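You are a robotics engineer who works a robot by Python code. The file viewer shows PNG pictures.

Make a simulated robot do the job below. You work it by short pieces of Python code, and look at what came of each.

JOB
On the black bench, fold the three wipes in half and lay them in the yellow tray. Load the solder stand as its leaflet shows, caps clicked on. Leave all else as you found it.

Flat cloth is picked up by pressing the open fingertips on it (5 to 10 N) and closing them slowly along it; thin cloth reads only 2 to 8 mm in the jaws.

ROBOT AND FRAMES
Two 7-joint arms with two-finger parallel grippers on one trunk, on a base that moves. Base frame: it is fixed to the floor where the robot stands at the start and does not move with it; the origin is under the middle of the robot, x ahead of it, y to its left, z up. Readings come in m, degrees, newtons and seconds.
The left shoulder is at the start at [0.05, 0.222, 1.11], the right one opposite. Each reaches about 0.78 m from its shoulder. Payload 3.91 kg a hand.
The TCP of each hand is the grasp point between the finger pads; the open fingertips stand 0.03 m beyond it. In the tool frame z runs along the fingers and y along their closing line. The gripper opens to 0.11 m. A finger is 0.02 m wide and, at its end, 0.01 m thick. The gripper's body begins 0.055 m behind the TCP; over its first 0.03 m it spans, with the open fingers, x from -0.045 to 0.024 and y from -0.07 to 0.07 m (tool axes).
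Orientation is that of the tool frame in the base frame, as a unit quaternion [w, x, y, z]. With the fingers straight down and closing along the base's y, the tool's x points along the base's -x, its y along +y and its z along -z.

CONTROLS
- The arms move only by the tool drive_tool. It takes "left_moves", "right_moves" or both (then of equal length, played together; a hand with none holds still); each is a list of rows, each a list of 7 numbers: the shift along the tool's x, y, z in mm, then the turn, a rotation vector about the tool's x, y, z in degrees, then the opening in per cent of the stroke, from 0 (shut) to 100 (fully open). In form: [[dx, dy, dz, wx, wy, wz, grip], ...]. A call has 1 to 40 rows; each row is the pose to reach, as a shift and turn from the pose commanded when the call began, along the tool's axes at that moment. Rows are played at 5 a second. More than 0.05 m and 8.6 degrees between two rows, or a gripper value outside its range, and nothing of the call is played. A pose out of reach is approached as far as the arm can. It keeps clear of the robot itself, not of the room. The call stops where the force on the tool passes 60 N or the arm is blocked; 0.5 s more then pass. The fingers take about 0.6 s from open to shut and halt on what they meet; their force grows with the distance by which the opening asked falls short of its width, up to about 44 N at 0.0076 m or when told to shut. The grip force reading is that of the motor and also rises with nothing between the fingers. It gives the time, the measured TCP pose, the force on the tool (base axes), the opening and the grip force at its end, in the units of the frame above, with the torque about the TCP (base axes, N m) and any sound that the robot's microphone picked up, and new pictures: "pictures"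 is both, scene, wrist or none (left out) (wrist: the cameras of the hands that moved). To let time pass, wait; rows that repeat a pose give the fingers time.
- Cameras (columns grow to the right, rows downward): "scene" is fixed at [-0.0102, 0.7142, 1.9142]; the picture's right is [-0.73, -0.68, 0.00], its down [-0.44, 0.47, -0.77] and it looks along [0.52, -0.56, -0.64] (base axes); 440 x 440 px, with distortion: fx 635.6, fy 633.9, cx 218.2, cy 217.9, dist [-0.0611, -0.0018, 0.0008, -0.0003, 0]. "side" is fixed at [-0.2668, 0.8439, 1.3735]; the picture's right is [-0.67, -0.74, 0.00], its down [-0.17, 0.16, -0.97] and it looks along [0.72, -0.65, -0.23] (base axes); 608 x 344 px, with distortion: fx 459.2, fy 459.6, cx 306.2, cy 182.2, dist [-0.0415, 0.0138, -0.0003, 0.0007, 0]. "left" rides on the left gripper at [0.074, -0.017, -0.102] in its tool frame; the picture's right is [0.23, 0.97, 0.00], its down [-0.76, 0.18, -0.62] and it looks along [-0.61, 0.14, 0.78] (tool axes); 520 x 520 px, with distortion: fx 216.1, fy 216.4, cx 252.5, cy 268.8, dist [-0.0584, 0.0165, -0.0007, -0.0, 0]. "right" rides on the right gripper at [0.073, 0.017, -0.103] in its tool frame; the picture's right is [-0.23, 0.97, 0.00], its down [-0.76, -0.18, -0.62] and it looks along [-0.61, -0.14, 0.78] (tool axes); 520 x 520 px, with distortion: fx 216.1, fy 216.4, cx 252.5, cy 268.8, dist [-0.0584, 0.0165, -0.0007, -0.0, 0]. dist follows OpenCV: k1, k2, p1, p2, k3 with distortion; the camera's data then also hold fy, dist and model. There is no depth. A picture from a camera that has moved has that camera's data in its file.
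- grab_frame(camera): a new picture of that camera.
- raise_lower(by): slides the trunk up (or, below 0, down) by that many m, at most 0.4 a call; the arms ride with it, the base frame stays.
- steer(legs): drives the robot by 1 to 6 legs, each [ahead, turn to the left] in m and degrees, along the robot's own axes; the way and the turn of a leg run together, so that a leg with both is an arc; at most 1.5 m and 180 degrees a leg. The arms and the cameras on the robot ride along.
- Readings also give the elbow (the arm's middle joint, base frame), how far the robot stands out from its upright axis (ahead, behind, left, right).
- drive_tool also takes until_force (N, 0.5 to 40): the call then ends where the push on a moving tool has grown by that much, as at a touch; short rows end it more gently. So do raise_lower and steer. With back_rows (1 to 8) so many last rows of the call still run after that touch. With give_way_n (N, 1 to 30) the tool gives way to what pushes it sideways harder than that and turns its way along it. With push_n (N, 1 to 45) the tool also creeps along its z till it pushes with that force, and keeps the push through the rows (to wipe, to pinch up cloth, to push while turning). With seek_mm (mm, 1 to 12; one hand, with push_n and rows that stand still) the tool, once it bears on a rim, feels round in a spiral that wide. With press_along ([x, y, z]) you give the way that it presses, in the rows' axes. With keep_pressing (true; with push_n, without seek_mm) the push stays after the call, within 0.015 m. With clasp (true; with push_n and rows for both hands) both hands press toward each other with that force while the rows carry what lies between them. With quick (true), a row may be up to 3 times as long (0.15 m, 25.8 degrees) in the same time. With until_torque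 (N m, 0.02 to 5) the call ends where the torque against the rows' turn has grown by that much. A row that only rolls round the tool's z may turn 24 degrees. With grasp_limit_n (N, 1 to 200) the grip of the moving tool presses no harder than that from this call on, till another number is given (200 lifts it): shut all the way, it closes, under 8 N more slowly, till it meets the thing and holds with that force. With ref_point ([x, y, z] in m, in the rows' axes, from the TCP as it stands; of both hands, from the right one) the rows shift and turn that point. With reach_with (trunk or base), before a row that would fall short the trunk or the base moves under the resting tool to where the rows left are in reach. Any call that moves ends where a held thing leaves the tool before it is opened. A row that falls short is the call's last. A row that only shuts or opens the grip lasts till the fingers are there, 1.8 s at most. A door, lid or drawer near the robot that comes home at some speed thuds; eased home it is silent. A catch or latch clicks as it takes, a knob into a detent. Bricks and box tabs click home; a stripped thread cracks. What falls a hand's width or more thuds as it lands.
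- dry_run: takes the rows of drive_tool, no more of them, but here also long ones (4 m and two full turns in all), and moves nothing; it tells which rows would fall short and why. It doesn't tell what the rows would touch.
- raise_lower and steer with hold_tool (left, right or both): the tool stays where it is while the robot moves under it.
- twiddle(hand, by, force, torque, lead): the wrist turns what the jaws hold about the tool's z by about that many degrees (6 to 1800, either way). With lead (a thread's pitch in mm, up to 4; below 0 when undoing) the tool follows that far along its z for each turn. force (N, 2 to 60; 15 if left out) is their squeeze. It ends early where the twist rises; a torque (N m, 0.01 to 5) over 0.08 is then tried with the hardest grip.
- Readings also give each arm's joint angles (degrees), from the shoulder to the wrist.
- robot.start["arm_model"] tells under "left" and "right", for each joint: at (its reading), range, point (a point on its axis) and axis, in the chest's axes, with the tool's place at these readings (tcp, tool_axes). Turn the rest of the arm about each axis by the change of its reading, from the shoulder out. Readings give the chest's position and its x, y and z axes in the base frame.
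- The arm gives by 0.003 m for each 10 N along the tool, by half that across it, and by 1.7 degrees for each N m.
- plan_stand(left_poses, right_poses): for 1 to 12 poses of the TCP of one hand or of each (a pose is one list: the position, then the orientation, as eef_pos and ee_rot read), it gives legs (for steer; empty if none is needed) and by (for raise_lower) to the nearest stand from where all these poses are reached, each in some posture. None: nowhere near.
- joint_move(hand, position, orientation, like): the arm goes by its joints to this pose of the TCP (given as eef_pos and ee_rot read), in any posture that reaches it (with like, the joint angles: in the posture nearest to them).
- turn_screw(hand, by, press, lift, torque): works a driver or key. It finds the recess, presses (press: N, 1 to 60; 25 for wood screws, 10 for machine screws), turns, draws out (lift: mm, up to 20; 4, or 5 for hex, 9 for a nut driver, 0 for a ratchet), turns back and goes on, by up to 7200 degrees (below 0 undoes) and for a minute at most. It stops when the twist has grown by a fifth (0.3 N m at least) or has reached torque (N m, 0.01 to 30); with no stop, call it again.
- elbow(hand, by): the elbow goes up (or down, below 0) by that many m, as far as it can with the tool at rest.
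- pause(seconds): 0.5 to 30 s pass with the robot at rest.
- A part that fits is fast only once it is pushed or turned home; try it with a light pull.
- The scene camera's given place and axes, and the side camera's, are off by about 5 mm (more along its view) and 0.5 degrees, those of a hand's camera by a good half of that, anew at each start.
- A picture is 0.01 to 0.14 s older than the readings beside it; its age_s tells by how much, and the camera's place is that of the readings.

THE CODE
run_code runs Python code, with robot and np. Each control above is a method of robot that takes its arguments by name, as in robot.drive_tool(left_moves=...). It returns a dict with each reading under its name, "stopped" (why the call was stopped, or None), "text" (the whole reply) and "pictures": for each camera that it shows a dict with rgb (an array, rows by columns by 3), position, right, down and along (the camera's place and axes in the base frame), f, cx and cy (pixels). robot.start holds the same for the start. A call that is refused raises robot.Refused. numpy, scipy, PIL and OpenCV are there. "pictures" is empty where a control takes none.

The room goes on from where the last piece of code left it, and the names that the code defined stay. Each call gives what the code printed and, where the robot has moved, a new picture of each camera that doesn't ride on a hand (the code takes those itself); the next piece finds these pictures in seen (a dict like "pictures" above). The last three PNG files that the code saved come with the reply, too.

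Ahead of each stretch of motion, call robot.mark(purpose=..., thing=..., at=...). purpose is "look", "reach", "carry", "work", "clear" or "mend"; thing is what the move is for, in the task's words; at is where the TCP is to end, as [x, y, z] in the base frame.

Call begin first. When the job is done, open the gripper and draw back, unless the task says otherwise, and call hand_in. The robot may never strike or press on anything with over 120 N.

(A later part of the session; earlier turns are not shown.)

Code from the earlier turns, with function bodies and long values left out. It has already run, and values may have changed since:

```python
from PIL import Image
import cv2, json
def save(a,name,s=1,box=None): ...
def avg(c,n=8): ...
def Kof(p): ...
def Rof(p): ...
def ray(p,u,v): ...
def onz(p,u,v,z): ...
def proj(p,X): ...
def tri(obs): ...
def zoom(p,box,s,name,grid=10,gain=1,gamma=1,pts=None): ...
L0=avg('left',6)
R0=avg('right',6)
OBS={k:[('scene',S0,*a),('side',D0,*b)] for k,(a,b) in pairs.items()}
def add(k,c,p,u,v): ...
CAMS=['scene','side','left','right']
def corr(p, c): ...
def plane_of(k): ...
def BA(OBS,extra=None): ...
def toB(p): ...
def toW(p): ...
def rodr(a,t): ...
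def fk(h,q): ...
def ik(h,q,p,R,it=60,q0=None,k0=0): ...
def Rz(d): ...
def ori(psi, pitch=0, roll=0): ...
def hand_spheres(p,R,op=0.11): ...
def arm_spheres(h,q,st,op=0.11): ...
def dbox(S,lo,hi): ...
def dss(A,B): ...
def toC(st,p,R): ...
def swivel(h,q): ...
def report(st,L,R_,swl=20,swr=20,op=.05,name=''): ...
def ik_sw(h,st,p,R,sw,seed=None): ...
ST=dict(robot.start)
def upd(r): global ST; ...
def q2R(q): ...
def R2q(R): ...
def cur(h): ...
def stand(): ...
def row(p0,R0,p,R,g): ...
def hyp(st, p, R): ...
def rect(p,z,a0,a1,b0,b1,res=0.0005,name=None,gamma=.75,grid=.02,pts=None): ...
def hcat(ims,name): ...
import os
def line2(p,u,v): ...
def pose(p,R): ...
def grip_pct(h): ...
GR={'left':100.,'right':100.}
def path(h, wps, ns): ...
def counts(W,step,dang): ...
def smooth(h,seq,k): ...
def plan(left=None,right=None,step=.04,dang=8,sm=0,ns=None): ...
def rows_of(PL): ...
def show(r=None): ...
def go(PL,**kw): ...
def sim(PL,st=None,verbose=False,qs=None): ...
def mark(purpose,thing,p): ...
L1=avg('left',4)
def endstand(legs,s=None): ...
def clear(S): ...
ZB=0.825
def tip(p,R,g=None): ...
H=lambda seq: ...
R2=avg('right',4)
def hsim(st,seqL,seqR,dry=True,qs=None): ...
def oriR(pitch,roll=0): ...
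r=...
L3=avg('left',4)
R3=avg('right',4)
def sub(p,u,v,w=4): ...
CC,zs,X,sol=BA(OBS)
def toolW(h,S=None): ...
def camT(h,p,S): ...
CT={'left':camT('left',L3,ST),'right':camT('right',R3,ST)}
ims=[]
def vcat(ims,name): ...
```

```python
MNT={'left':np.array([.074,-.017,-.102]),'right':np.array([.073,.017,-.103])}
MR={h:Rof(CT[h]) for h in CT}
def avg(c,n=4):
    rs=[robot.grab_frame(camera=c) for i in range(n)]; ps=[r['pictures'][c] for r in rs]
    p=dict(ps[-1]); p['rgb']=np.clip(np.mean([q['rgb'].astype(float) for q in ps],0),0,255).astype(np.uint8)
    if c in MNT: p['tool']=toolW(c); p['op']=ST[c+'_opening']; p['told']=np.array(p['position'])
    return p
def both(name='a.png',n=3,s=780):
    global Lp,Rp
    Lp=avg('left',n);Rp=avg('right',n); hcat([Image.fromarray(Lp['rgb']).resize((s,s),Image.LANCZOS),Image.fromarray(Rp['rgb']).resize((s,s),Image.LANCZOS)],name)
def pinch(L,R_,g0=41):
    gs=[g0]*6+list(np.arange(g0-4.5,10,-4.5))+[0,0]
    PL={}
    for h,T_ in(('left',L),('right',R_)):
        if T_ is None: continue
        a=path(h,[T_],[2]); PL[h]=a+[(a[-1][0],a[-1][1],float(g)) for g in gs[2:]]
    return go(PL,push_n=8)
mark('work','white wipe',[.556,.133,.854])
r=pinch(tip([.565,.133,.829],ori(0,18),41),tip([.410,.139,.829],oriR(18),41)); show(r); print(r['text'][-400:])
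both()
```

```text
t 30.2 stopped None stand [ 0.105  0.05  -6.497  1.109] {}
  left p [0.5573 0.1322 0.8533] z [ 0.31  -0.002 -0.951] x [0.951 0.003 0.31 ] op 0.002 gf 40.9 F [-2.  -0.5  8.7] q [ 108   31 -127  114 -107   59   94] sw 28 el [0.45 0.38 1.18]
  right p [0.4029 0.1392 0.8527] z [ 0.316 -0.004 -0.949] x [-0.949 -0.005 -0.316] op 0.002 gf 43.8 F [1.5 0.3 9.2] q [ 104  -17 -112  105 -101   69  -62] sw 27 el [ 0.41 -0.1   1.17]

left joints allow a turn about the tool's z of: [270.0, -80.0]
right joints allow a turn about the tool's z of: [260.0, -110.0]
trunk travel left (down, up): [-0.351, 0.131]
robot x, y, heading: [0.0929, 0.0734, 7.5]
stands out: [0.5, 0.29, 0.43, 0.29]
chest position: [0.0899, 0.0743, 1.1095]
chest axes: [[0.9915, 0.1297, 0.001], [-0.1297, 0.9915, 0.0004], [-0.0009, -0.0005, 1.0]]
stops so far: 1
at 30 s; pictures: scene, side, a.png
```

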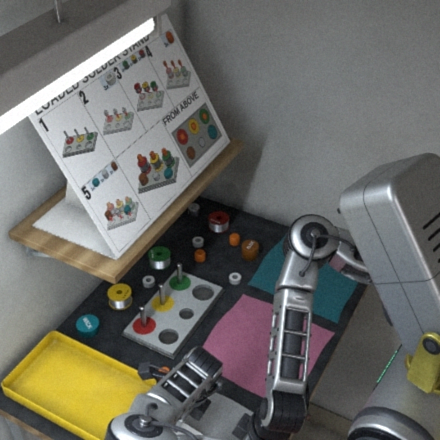

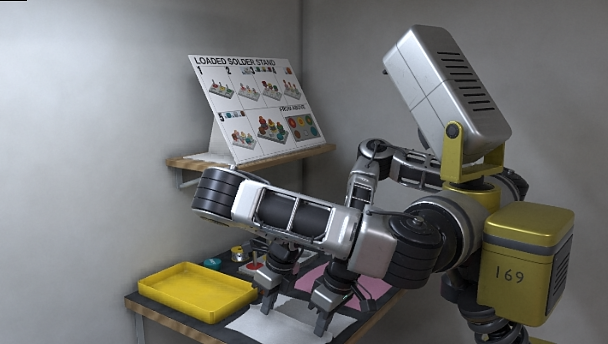

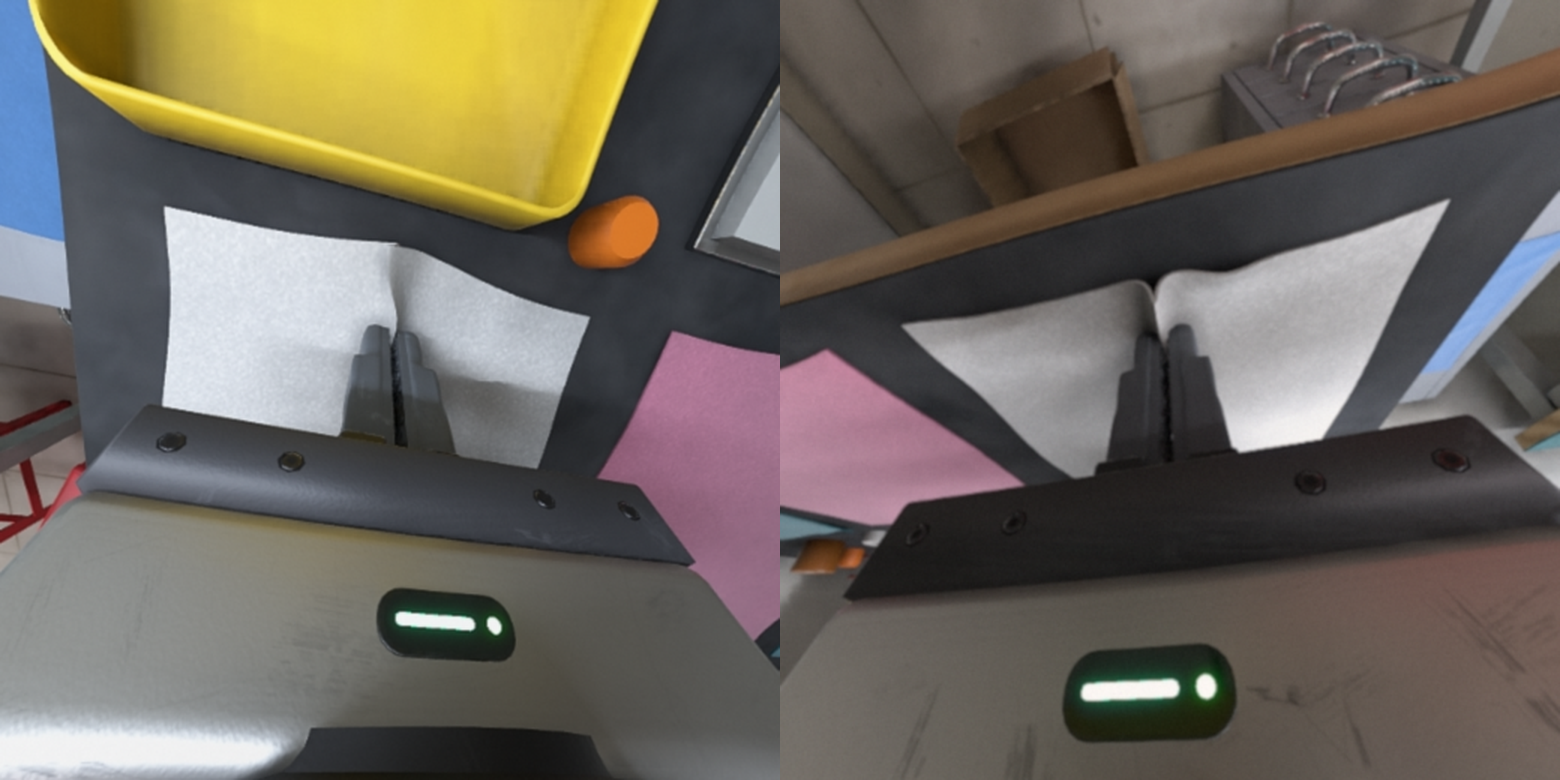

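```python
ZB=0.821
mark('work','white wipe',[.58,.16,.985])
PL=plan(left=[tip([.566,.134,.90],ori(0,18),0),tip([.585,.165,.957],ori(0,20),0)],right=[tip([.412,.138,.90],oriR(18),0),tip([.431,.165,.957],oriR(20,-4),0)],step=.018,sm=1); sim(PL)
r=go(PL); show(r); both()
D=avg('side',3); zoom(D,(200,200,400,344),6,'b.png',grid=0,gamma=.8)
```

```text
rows 9 {'left err': (0, 0), 'l wall': (598, 0), 'l back': (263, 8), 'l shelf': (40, 8), 'right err': (0, 0), 'r wall': (314, 4), 'r back': (422, 0), 'r shelf': (179, 0), 'arm-arm': (55, 8)}
  end left [ 124   41 -120  115  -89   69   77] sw 24
  end right [115 -11 -96 102 -89  77 -72] sw 25
t 32.5 stopped None stand [ 0.106  0.051 -6.498  1.108] {}
  left p [0.5753 0.165  0.9832] z [ 0.338  0.004 -0.941] x [ 0.941 -0.     0.338] op 0.002 gf 41.1 F [-0.1 -1.8 -0.1] q [ 124   41 -120  115  -89   70   77] sw 24 el [0.4  0.42 1.23]
  right p [0.4213 0.1621 0.9825] z [ 0.342  0.069 -0.937] x [-0.94   0.026 -0.341] op 0.002 gf 43.3 F [ 1.2 -0.2  1.7] q [114 -11 -96 102 -89  77 -71] sw 25 el [ 0.4  -0.13  1.22]
at 34 s; pictures: scene, side, a.png, b.png
```

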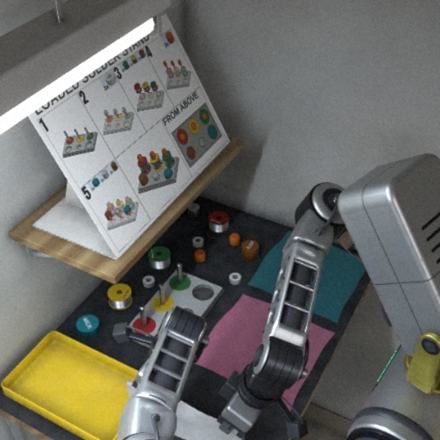

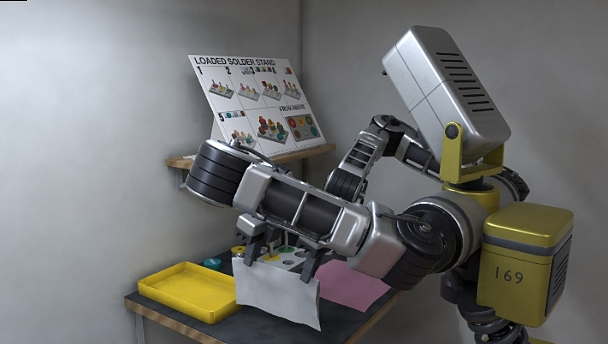

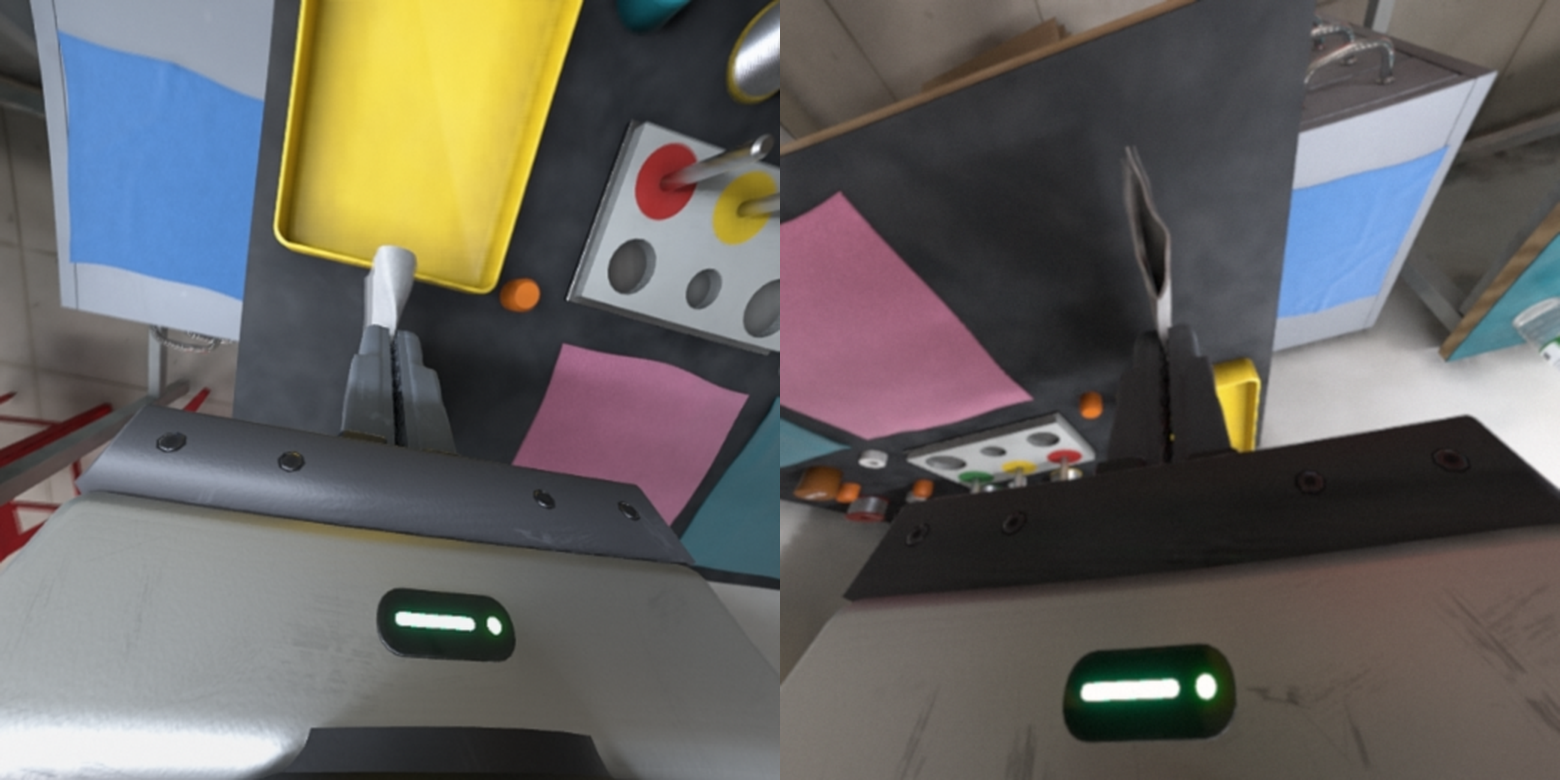

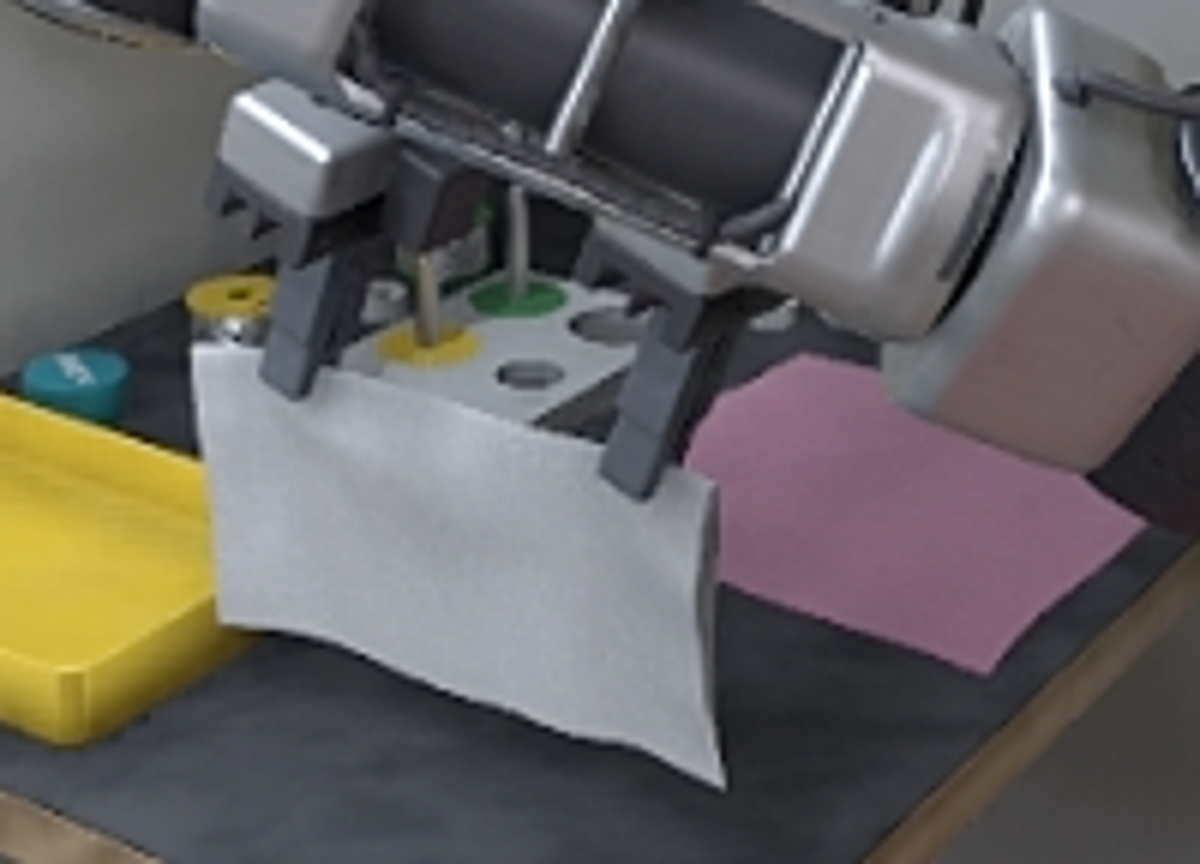

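```python
def camW(p,h):
    t,R=p['tool']; q=dict(p); q['position']=t+R@MNT[h]; Rc_=MR[h]@R.T; q['right'],q['down'],q['along']=Rc_; return q
L4=Lp; R4=Rp
print('told-vs-model',(L4['told']-camW(L4,'left')['position'])*1000,(R4['told']-camW(R4,'right')['position'])*1000)
L4c=corr(camW(L4,'left'),CC['left'])
rect(L4c,.854,.58,.92,-.14,.3,name='a.png',res=.0005)
def boxpts(lo,hi,d=.006):
    g=[np.linspace(l,h_,max(2,int((h_-l)/d)+1)) for l,h_ in zip(lo,hi)]; G=np.array(np.meshgrid(*g,indexing='ij')).reshape(3,-1).T
    on=((np.abs(G-lo)<1e-9)|(np.abs(G-hi)<1e-9)).any(1); return G[on]
BODY=np.r_[boxpts([-.045,-.07,-.085],[.024,.07,-.055]),boxpts([-.045,-.065,-.115],[.026,.065,-.085],.01)]
def hand_pts(h,op):
    F=[]
    for s_ in(-1,1):
        for lo,hi in(([-.01,op/2,.012],[.01,op/2+.010,.03]),([-.01,op/2,-.055],[.01,op/2+.018,.012])):
            b=boxpts(lo,hi,.004); b[:,1]*=s_; F.append(b)
    F=np.concatenate(F); cy=-.019 if h=='left' else .019
    return np.c_[F,np.zeros(len(F))],np.r_[np.c_[BODY,np.zeros(len(BODY))],[[.083,cy,-.113,.025],[.055,cy/2,-.125,.012],[0,0,-.135,.038],[0,0,-.16,.038],[0,0,-.19,.042]]]
def dcyl(S,c,r,z1):
    dr=np.hypot(S[:,0]-c[0],S[:,1]-c[1])-r; dz=S[:,2]-z1
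    return (np.where((dr<0)&(dz<0),np.maximum(dr,dz),np.hypot(np.maximum(dr,0),np.maximum(dz,0)))-S[:,3]).min()
def dbx(S,lo,hi):
    d=np.maximum(np.array(lo)-S[:,:3],S[:,:3]-np.array(hi)); return (np.linalg.norm(np.maximum(d,0),axis=1)+np.minimum(d.max(1),0)-S[:,3]).min()
DIM=dict(redspool=(.025,.029),yelspool=(.025,.029),grnspool=(.025,.029),flux=(.02,.036),wick=(.025,.022),tip=(.016,.026),spA=(.014,.013),spB=(.014,.013),spC=(.014,.013),capA=(.013,.022),capB=(.013,.022),capC=(.013,.022))
CYL={k:[toB(X[k])[:2],DIM[k][0],ZB+DIM[k][1]] for k in DIM}
for c in 'RYG': CYL['post'+c]=[toB(X['disc'+c])[:2],.0055,.898]
BOX={'rimR':([.625,.081,.8],[.896,.085,.855]),'rimL':([.625,.242,.8],[.896,.246,.855]),'rimN':([.625,.081,.8],[.629,.246,.855]),'rimF':([.892,.081,.8],[.896,.246,.855]),'plate':([.643,-.22,.8],[.772,.002,.8365]),'bench':([.354,-.506,.79],[.905,.272,ZB]),'shelf':([.666,-.348,1.132],[.92,.116,1.157]),'back':([.91,-1,0],[1,1,2]),'strutL':([.78,.06,1.06],[.92,.1,1.14]),'strutR':([.78,-.33,1.06],[.92,-.29,1.14])}
def check(PL,skip=(),lim=.02):
    for h,seq in PL.items():
        w={}
        for i,(p,R,g) in enumerate(seq):
            for nm,S in zip(('fing','body'),hand_pts(h,max(g*.0011,HOLD.get(h,0)))):
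                S=np.c_[S[:,:3]@R.T+p,S[:,3]]
                for k,(c,r_,z1) in CYL.items():
                    if k not in skip and np.hypot(*(p[:2]-c))<.3: w[nm+':'+k]=min(w.get(nm+':'+k,(9,0)),(dcyl(S,c,r_,z1),i))
                for k,(lo,hi) in BOX.items():
                    if k not in skip: w[nm+':'+k]=min(w.get(nm+':'+k,(9,0)),(dbx(S,lo,hi),i))
        print(' ',h,{k:(round(v[0]*1000),v[1]) for k,v in sorted(w.items(),key=lambda kv:kv[1]) if v[0]<lim})
HOLD={}
def layplan(dz=0,aL=.832,sp=.154):
    aR=aL-sp
    bz=[(.232,.970),(.224,.928),(.188,.900),(.152,.872),(.124,.845)]
    L=[tip([aL,b,z+(dz if i else 0)],ori(0,30,ro),0) for i,((b,z),ro) in enumerate(zip(bz,(0,0,-4,-9,-14)))]
    R_=[tip([aR,b,z+(dz if i else 0)],oriR(32,ro),0) for i,((b,z),ro) in enumerate(zip(bz,(-28,-28,-26,-24,-20)))]
    return L,R_
L,R_=layplan()
PL=plan(left=[tip([.62,.2,.972],ori(0,22),0)]+L,right=[tip([.466,.2,.972],oriR(22,-10),0)]+R_,step=[.025,.028,.016,.014,.014,.014],sm=1)
sim(PL); check(PL); print(robot.dry_run(**rows_of(PL))['text'])
check({'left':[(L[-1][0],L[-1][1],20)],'right':[(R_[-1][0],R_[-1][1],20)]})
```

```text
told-vs-model [-3.8282  0.1697 -0.3767] [ 0.4956  0.4537 -2.0596]
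rows 25 {'left err': (0, 0), 'l wall': (563, 24), 'l back': (44, 11), 'l shelf': (25, 19), 'right err': (0, 0), 'r wall': (283, 24), 'r back': (224, 11), 'r shelf': (60, 11), 'arm-arm': (11, 24)}
  end left [  90   -1 -123   28  -92   58   40] sw 32
  end right [  92   -2 -111   71 -112   44  -92] sw 18
  left {'fing:bench': (17, 24), 'body:strutL': (17, 22), 'fing:rimR': (17, 24)}
  right {'fing:rimR': (15, 24), 'fing:bench': (16, 24)}
every row is in reach
  left {'fing:rimR': (6, 0), 'fing:bench': (14, 0)}
  right {'fing:rimR': (4, 0), 'fing:bench': (12, 0)}
at 34 s; pictures: scene, side, a.png
```

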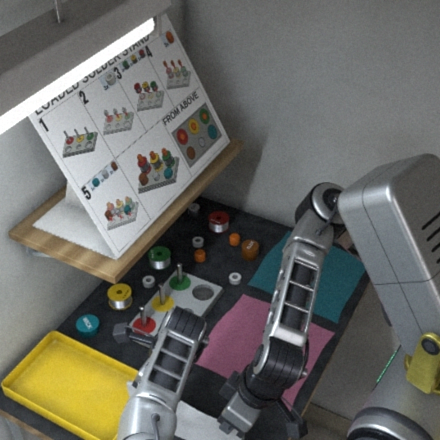

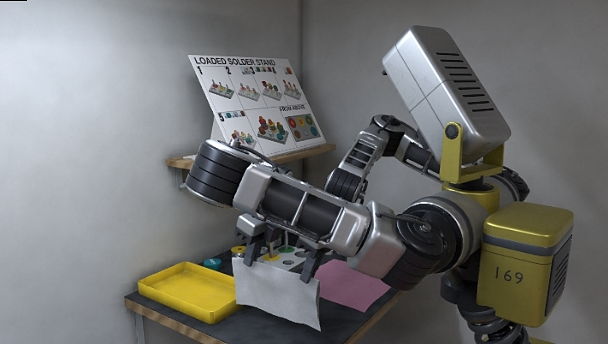

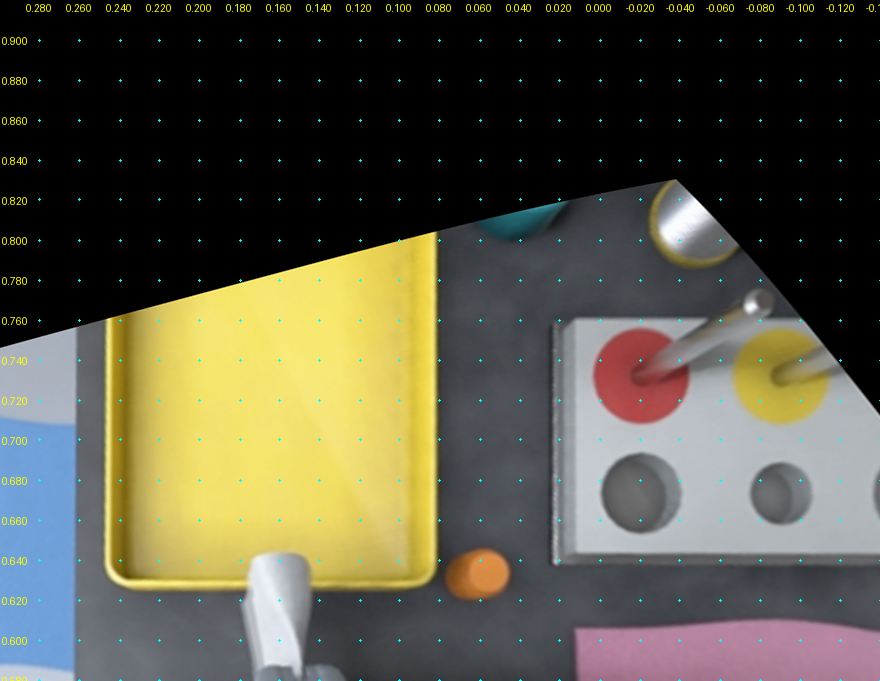

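```python
mark('carry','white wipe',L[-1][0])
r=go(PL); show(r); both()
D=avg('side',3); zoom(D,(125,200,325,344),6,'b.png',grid=0,gamma=.8)
print('told-vs-model',(Lp['told']-camW(Lp,'left')['position'])*1000,(Rp['told']-camW(Rp,'right')['position'])*1000)
```

```text
t 39.6 stopped None stand [ 0.106  0.051 -6.492  1.11 ] {}
  left p [0.8166 0.1181 0.8707] z [ 0.504  0.203 -0.84 ] x [ 0.864 -0.12   0.489] op 0.002 gf 41.3 F [-1.6  0.1  0.4] q [  90    0 -122   29  -93   58   41] sw 31 el [0.47 0.21 1.1 ]
  right p [0.6619 0.1152 0.8681] z [ 0.527  0.288 -0.799] x [-0.85   0.185 -0.493] op 0.002 gf 44.2 F [3.3 0.3 1. ] q [  91   -2 -110   71 -112   44  -92] sw 17 el [ 0.43 -0.18  1.11]
told-vs-model [-1.7669 -0.5581  0.4434] [ 0.6381  0.7359 -1.9522]
at 40 s; pictures: scene, side, a.png, b.png
```

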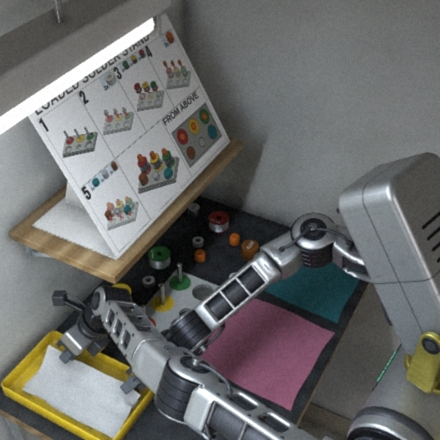

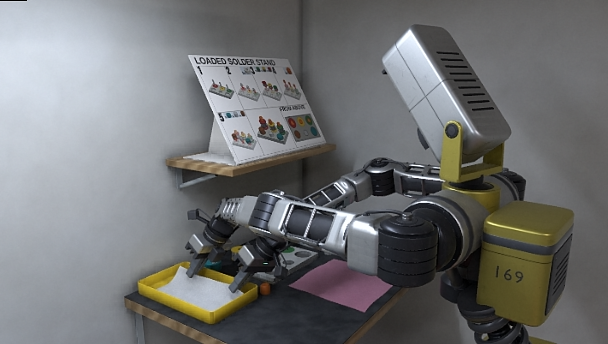

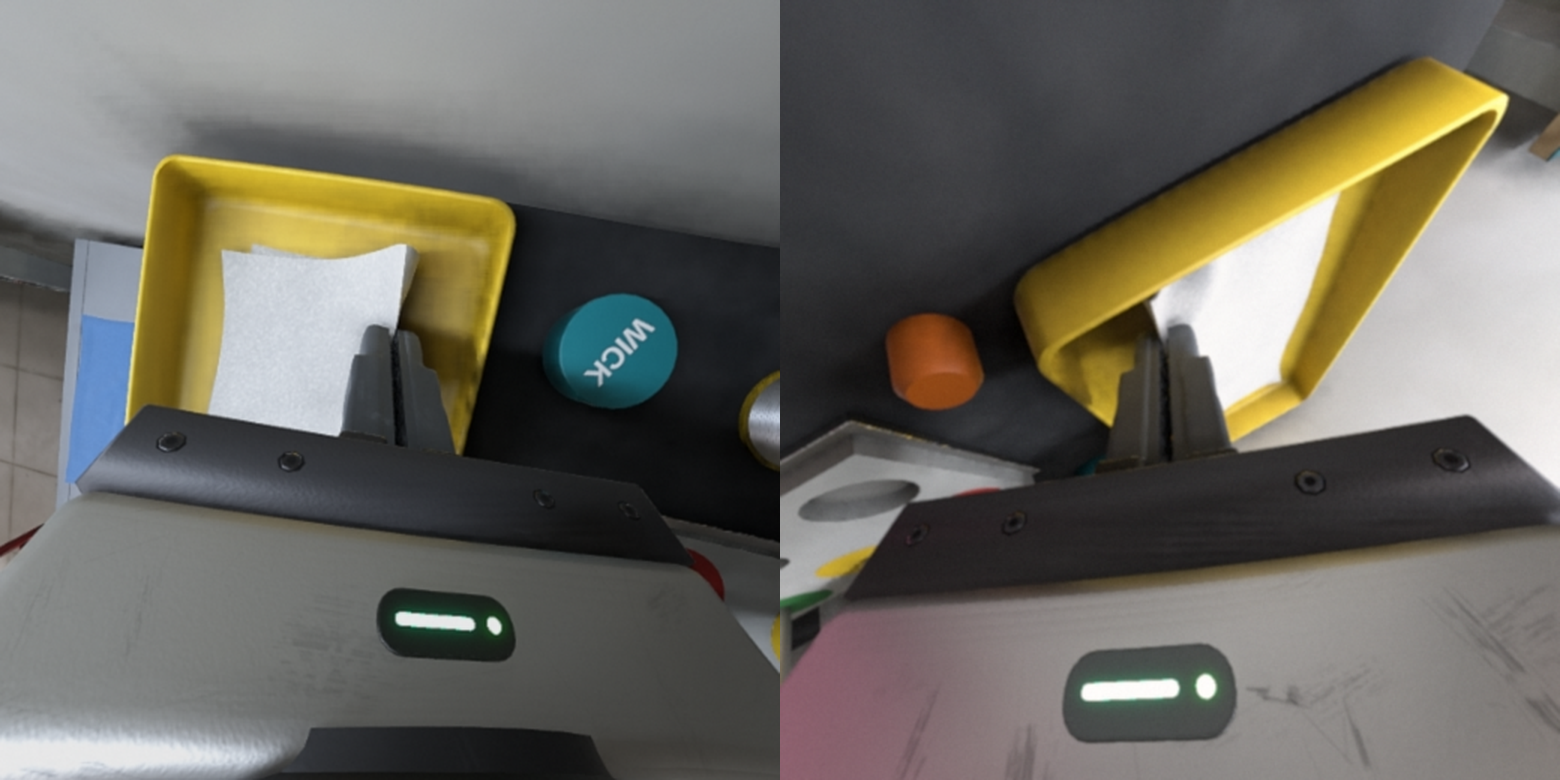

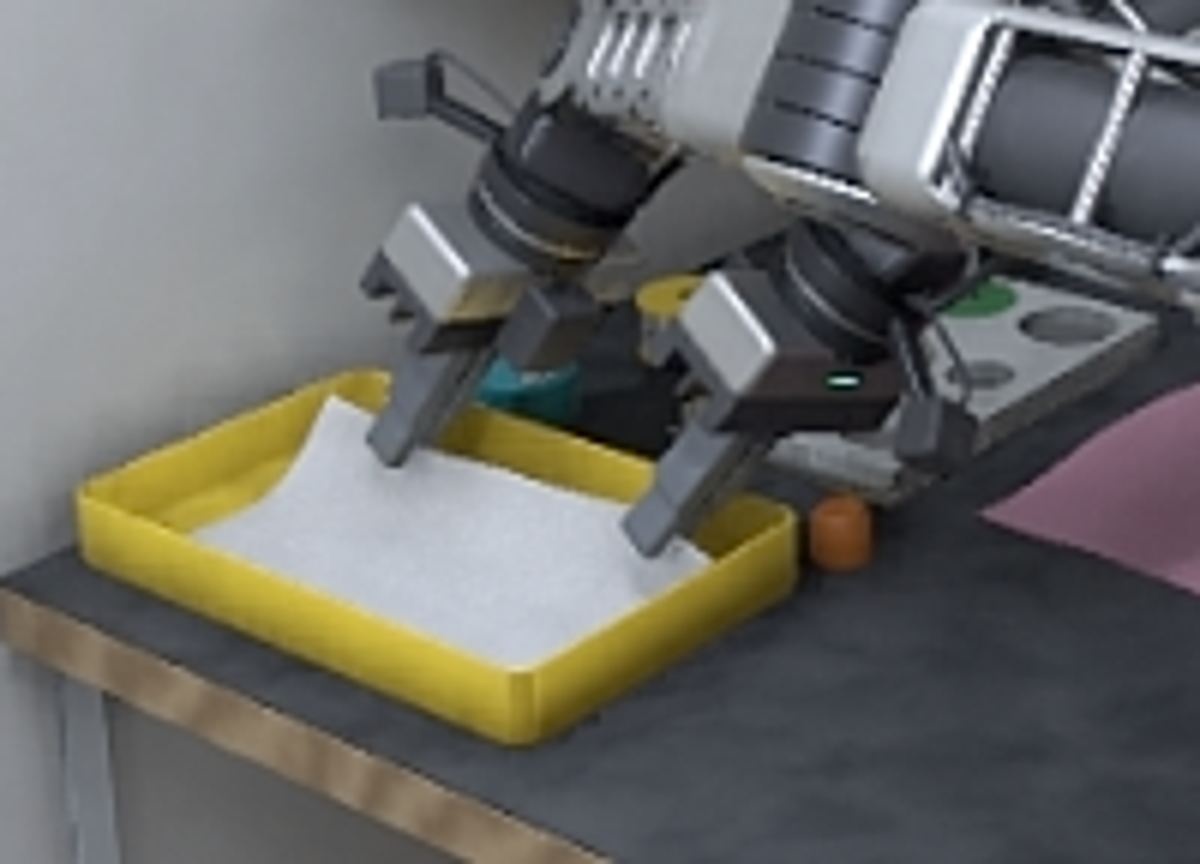

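```python
pl,Rl=cur('left');pr,Rr=cur('right')
PL=plan(left=[(pl,Rl,20),(pl-Rl[:,2]*.025+[0,.002,.008],Rl,20),tip([.76,.125,.895],ori(0,30,-5),30)],right=[(pr,Rr,20),(pr-Rr[:,2]*.025+[0,.003,.008],Rr,20),tip([.60,.11,.895],oriR(28,-12),30)],ns=[1,2,3])
sim(PL); check(PL,lim=.012)
mark('clear','white wipe',PL['left'][-1][0])
r=go(PL); show(r); both()
D=avg('side',3); zoom(D,(125,200,325,344),6,'b.png',grid=0,gamma=.8)
rect(corr(camW(Lp,'left'),CC['left']),.826,.58,.92,-.14,.3,name='c.png',res=.0005)
```

```text
rows 6 {'left err': (0, 0), 'l wall': (561, 2), 'l back': (45, 0), 'l shelf': (10, 4), 'right err': (0, 0), 'r wall': (266, 4), 'r back': (224, 0), 'r shelf': (102, 2), 'arm-arm': (12, 0)}
  end left [ 106   18 -123   73  -97   57   65] sw 31
  end right [ 102    1 -108   90 -107   59  -86] sw 21
  left {'body:strutL': (-9, 3), 'fing:rimR': (7, 0), 'body:shelf': (8, 5)}
  right {'fing:rimR': (4, 0), 'fing:bench': (11, 0)}
t 42.2 stopped None stand [ 0.106  0.051 -6.497  1.109] {}
  left p [0.7456 0.1223 0.9207] z [ 0.501  0.078 -0.862] x [ 0.865 -0.046  0.499] op 0.033 gf 0.0 F [ 0.7 -1.  -0.2] q [ 107   18 -124   72  -96   57   65] sw 33 el [0.47 0.31 1.18]
  right p [0.5861 0.1049 0.9216] z [ 0.475  0.185 -0.86 ] x [-0.88   0.095 -0.466] op 0.033 gf 0.0 F [ 2.8 -2.3  1.6] q [ 103    1 -109   90 -107   58  -86] sw 22 el [ 0.42 -0.2   1.17]
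at 42 s; pictures: scene, side, a.png, b.png, c.png
```

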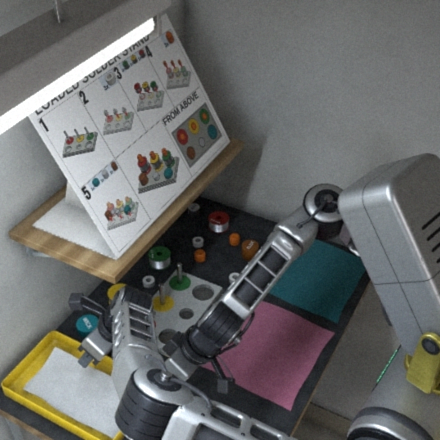

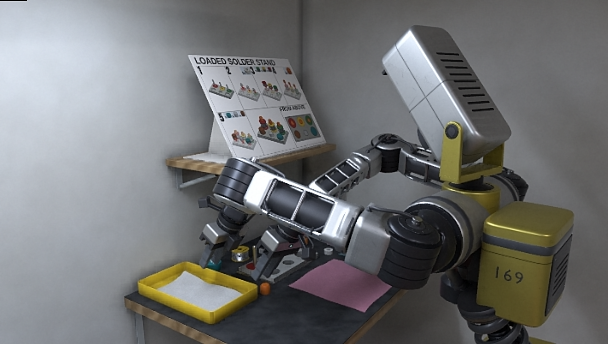

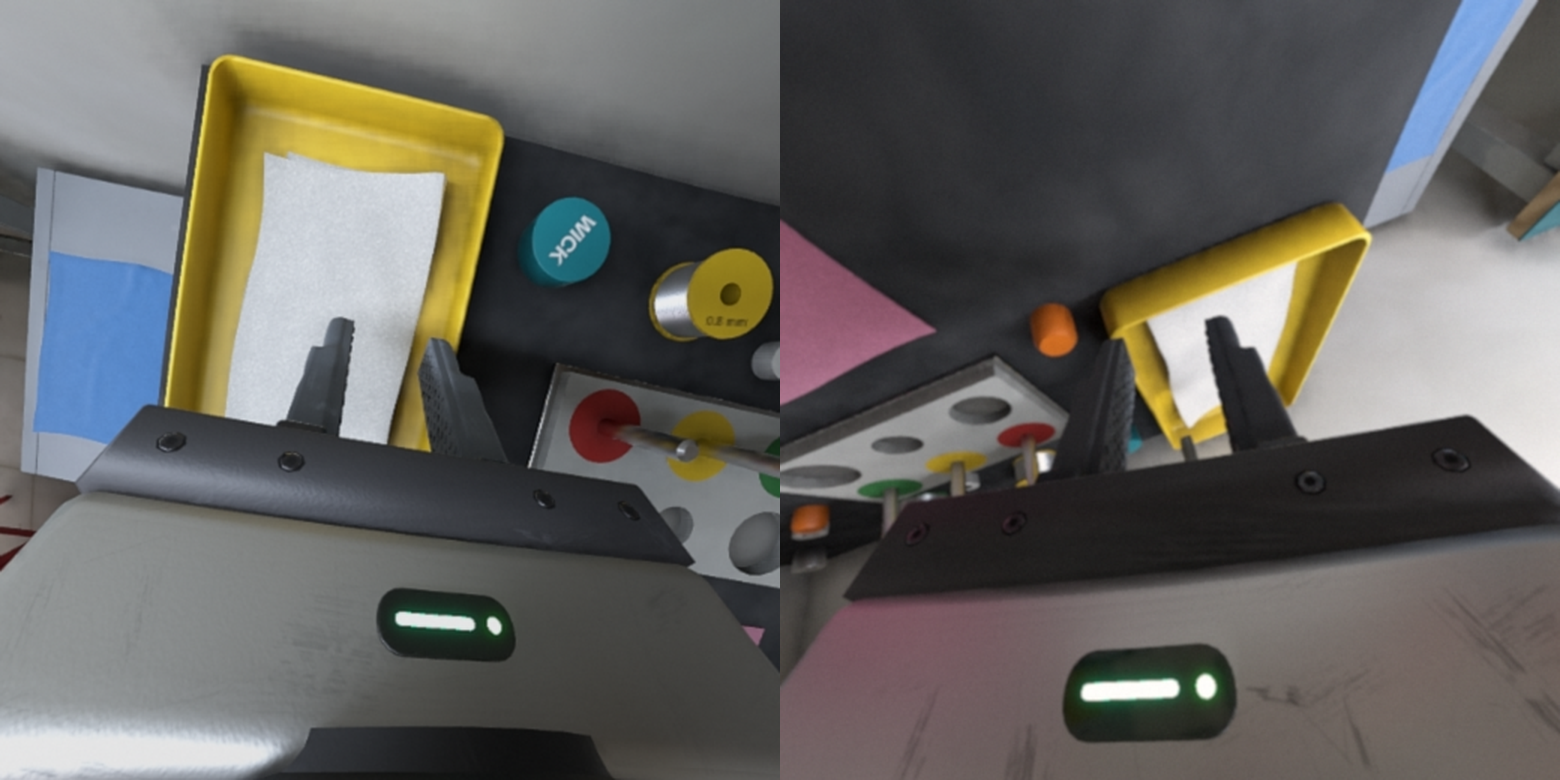

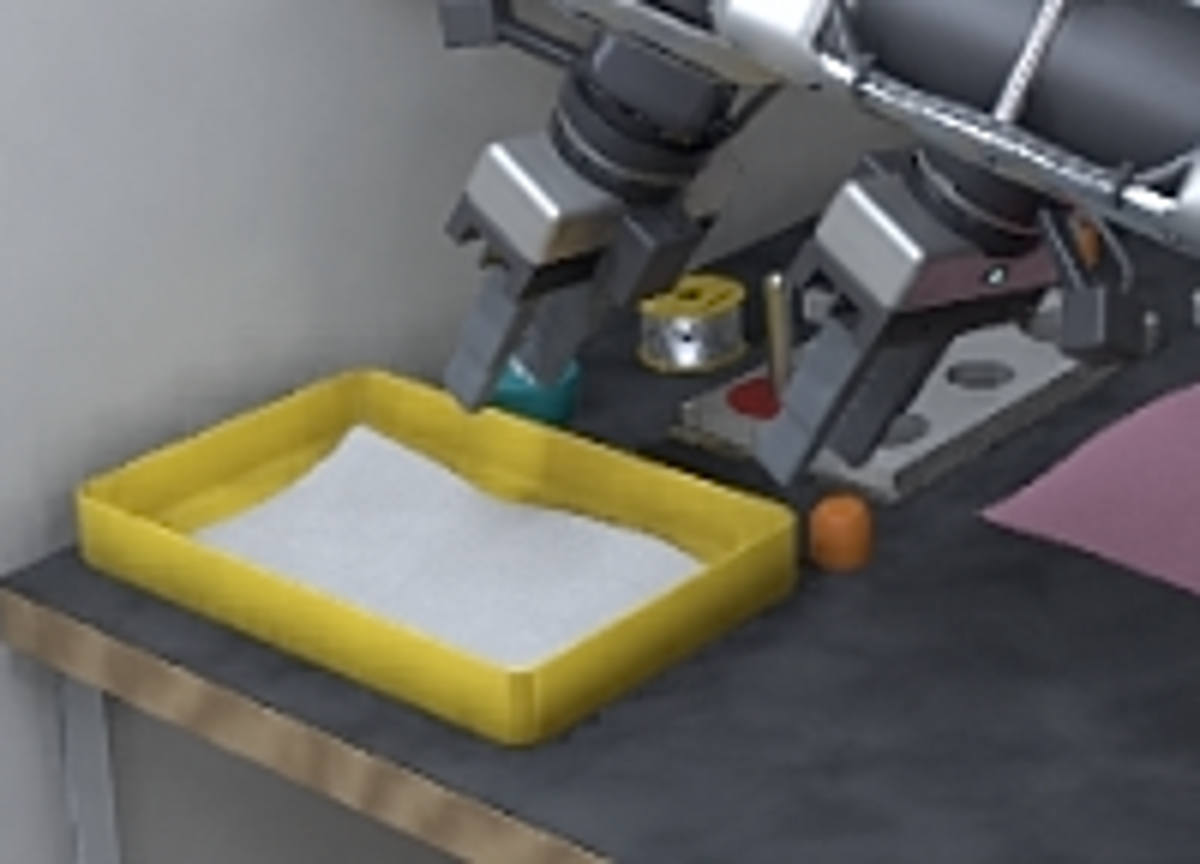

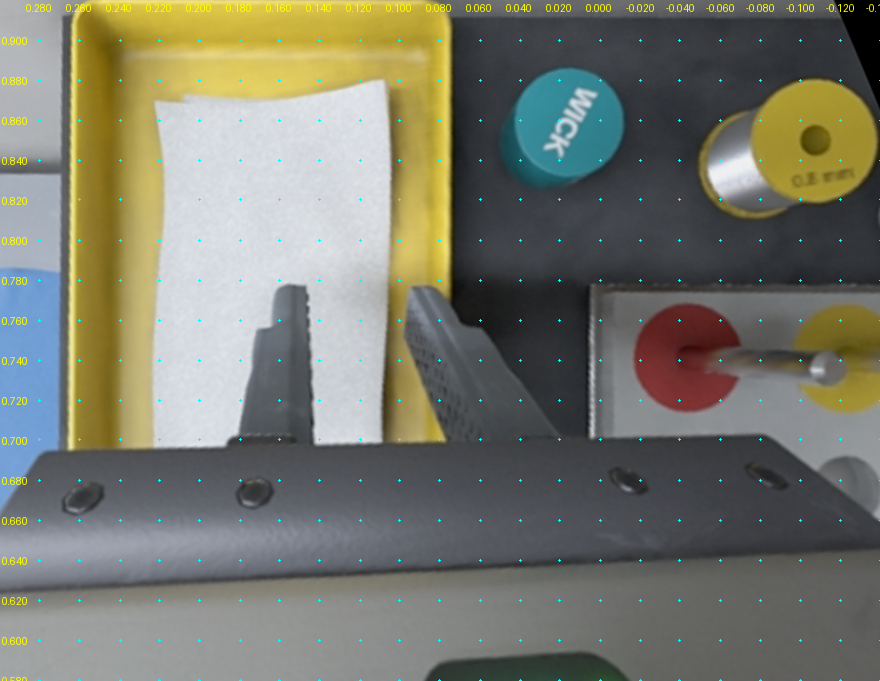

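```python
L5=Lp
def check(PL,skip=(),lim=.02):
    mn=9
    for h,seq in PL.items():
        w={}
        for i,(p,R,g) in enumerate(seq):
            for nm,S in zip(('fing','body'),hand_pts(h,max(g*.0011,HOLD.get(h,0)))):
                S=np.c_[S[:,:3]@R.T+p,S[:,3]]
                for k,(c,r_,z1) in CYL.items():
                    if k not in skip and np.hypot(*(p[:2]-c))<.3: w[nm+':'+k]=min(w.get(nm+':'+k,(9,0)),(dcyl(S,c,r_,z1),i))
                for k,(lo,hi) in BOX.items():
                    if k not in skip: w[nm+':'+k]=min(w.get(nm+':'+k,(9,0)),(dbx(S,lo,hi),i))
        print(' ',h,{k:(round(v[0]*1000),v[1]) for k,v in sorted(w.items(),key=lambda kv:kv[1]) if v[0]<lim}); mn=min(mn,min(v[0] for v in w.values()))
    return mn
WORST={}
def sim(PL,st=None,qs=None):
    global WORST
    st=st or stand(); Q=dict(qs) if qs else {h:np.radians(ST[h+'_joint angles']) for h in('left','right')}; worst={}
    n=len(next(iter(PL.values())))
    for i in range(n):
        SS={}
        for h in Q:
            op=GR[h]*.0011
            if h in PL:
                Q[h],e=ik(h,Q[h],*toC(st,PL[h][i][0],PL[h][i][1])); op=PL[h][i][2]*.0011
                worst[h+' err']=min(worst.get(h+' err',(0,0)),(-round(e*1000),i))
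            SS[h]=arm_spheres(h,Q[h],st,op)[0]
            if h in PL:
                for k,v in clear(SS[h]).items(): worst[h[0]+' '+k]=min(worst.get(h[0]+' '+k,(9999,0)),(round(v*1000),i))
        worst['arm-arm']=min(worst.get('arm-arm',(9999,0)),(round(dss(SS['left'],SS['right'])*1000),i))
    print('rows',n,worst); WORST=worst
    for h in PL: print('  end',h,np.degrees(Q[h]).round().astype(int),'sw',round(swivel(h,Q[h])))
    return Q
def safe(PL,skip=(),m=.002,lim=.012):
    sim(PL); c=check(PL,skip,lim); d=robot.dry_run(**rows_of(PL))['text']
    ok=c>=m and d.startswith('every row') and all(v[0]>=5 for k,v in WORST.items() if 'err' not in k)
    if not ok: print('NOT RUN:',d)
    return ok
for k in('pinkFL','pinkFR','pinkNL','pinkNR','tealFL','tealFR','tealNL','tealNR'): print(k,toB(X[k]))
PL=plan(left=[tip([.63,.10,.893],ori(0,25),41),tip([.575,-.04,.875],ori(0,20),41),tip([.564,-.118,.835],ori(0,18),41)],right=[tip([.475,.09,.893],oriR(23),41),tip([.42,-.04,.875],oriR(18),41),tip([.409,-.111,.835],oriR(16),41)],step=[.04,.04,.025],sm=1)
if safe(PL):
    mark('reach','pink wipe',PL['left'][-1][0]); r=go(PL); show(r); both()
    i1=rect(corr(camW(Lp,'left'),CC['left']),.822,.46,.66,-.28,.04,res=.0005); i2=rect(corr(camW(Rp,'right'),CC['right']),.822,.33,.53,-.28,.04,res=.0005); hcat([i1,i2],'b.png')
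```

```text
pinkFL [ 0.605  -0.0088  0.8227]
pinkFR [ 0.5978 -0.2344  0.8223]
pinkNL [ 0.3732 -0.0009  0.8223]
pinkNR [ 0.3681 -0.2296  0.8223]
tealFL [ 0.606  -0.2725  0.8223]
tealFR [ 0.5987 -0.4962  0.8223]
tealNL [ 0.3728 -0.2581  0.8222]
tealNR [ 0.3669 -0.4867  0.8223]
rows 12 {'left err': (0, 0), 'l wall': (347, 11), 'l back': (145, 0), 'l shelf': (21, 0), 'right err': (0, 0), 'r wall': (96, 11), 'r back': (332, 0), 'r shelf': (150, 0), 'arm-arm': (37, 0)}
  end left [ 100  -14 -116   71  -89   66   92] sw 29
  end right [ 109   37 -126  141 -116   65  -78] sw 24
  left {'fing:bench': (11, 11)}
  right {'fing:bench': (11, 11)}
t 45.2 stopped None stand [ 0.106  0.051 -6.492  1.109] {}
  left p [ 0.5558 -0.1187  0.8632] z [ 0.311  0.005 -0.95 ] x [0.95  0.005 0.311] op 0.0449 gf 0.0 F [ 0.1 -0.5  1.3] q [ 100  -14 -116   70  -90   67   92] sw 28 el [0.45 0.15 1.15]
  right p [ 0.399  -0.111   0.8644] z [ 0.269 -0.003 -0.963] x [-0.963  0.    -0.269] op 0.0449 gf 0.1 F [1.6 0.6 1.7] q [ 109   37 -125  141 -116   66  -78] sw 23 el [ 0.35 -0.37  1.18]
at 45 s; pictures: scene, side, a.png, b.png
```

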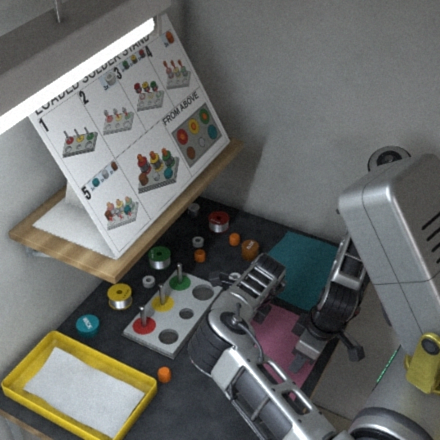

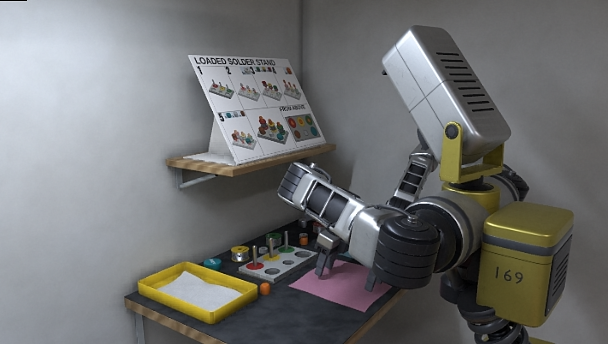

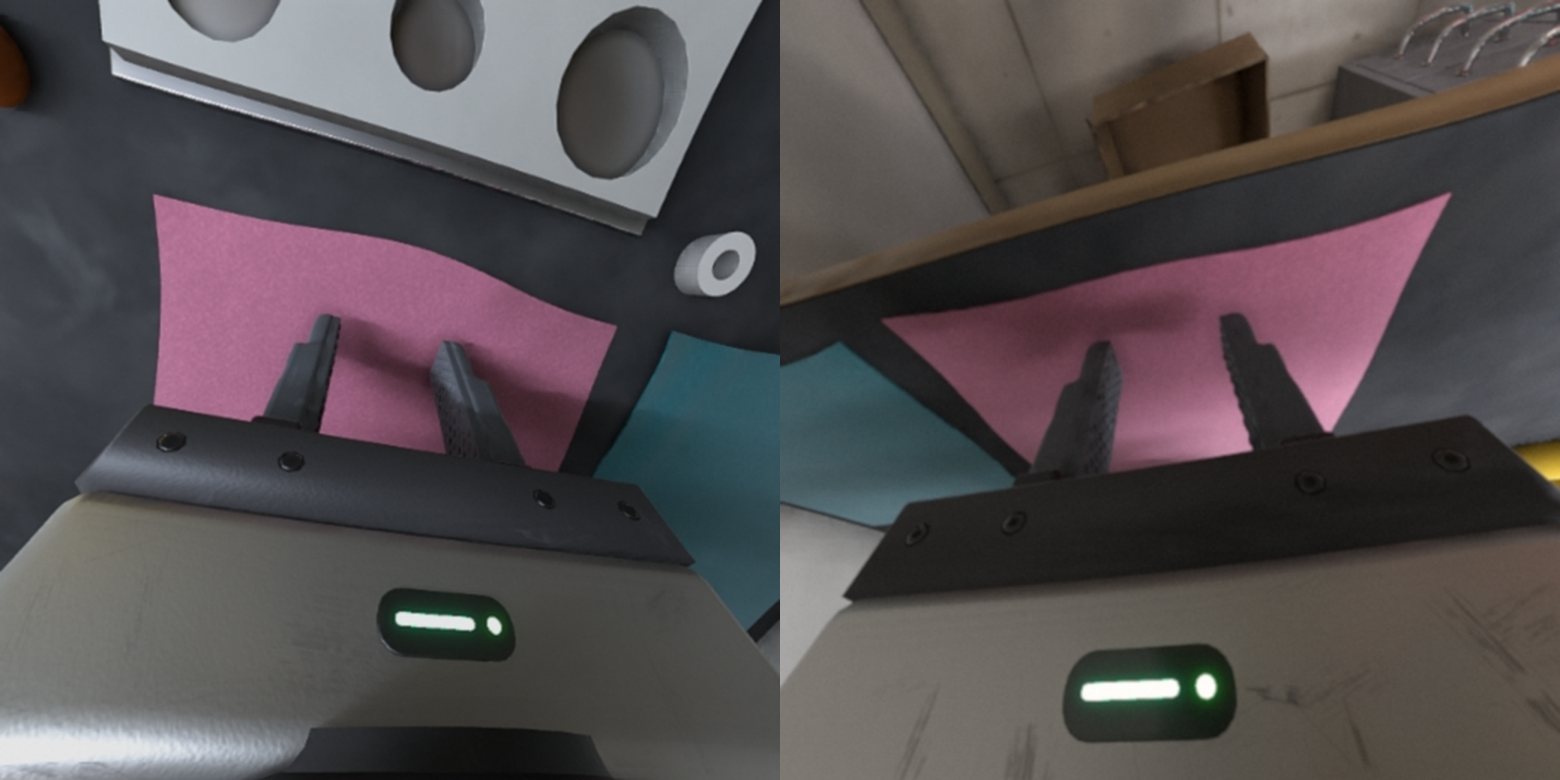

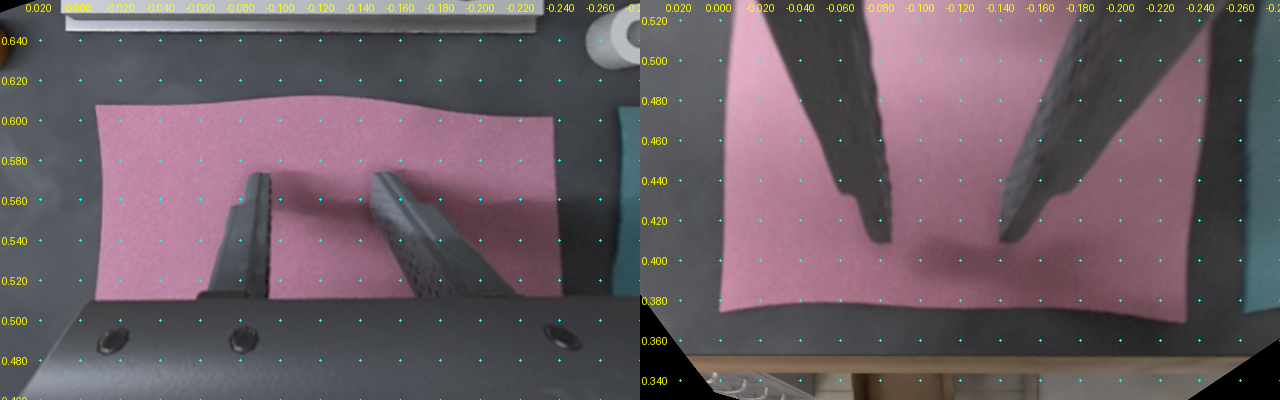

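```python
L6=Lp;R6=Rp
mark('work','pink wipe',[.558,-.12,.853])
r=pinch(tip([.567,-.120,.828],ori(0,18),41),tip([.413,-.113,.828],oriR(16),41)); show(r)
if r['stopped'] is None and min(ST['left_opening'],ST['right_opening'])>0.001:
    PL=plan(left=[tip([.566,-.118,.90],ori(0,18),0),tip([.56,-.05,.957],ori(0,19),0)],right=[tip([.412,-.113,.90],oriR(17),0),tip([.406,-.05,.957],oriR(18),0)],step=[.018,.022],sm=1)
    if safe(PL,skip=('bench',)):
        mark('work','pink wipe',PL['left'][-1][0]); r=go(PL); show(r)
both(); D=avg('side',3); zoom(D,(240,190,440,344),6,'b.png',grid=0,gamma=.8)
```

```text
t 49.8 stopped None stand [ 0.105  0.051 -6.498  1.109] {}
  left p [ 0.5588 -0.1213  0.8538] z [ 0.31  -0.007 -0.951] x [ 0.951 -0.003  0.31 ] op 0.002 gf 43.0 F [-2.8 -2.3  7.8] q [  98  -14 -116   68  -91   66   91] sw 28 el [0.45 0.14 1.14]
  right p [ 0.407  -0.1123  0.8526] z [ 0.279 -0.002 -0.96 ] x [-0.96  -0.002 -0.279] op 0.0 gf 34.5 F [ 1.  -2.7  6.8] q [ 107   37 -126  139 -119   65  -79] sw 23 el [ 0.35 -0.37  1.17]
at 50 s; pictures: scene, side, a.png, b.png
```

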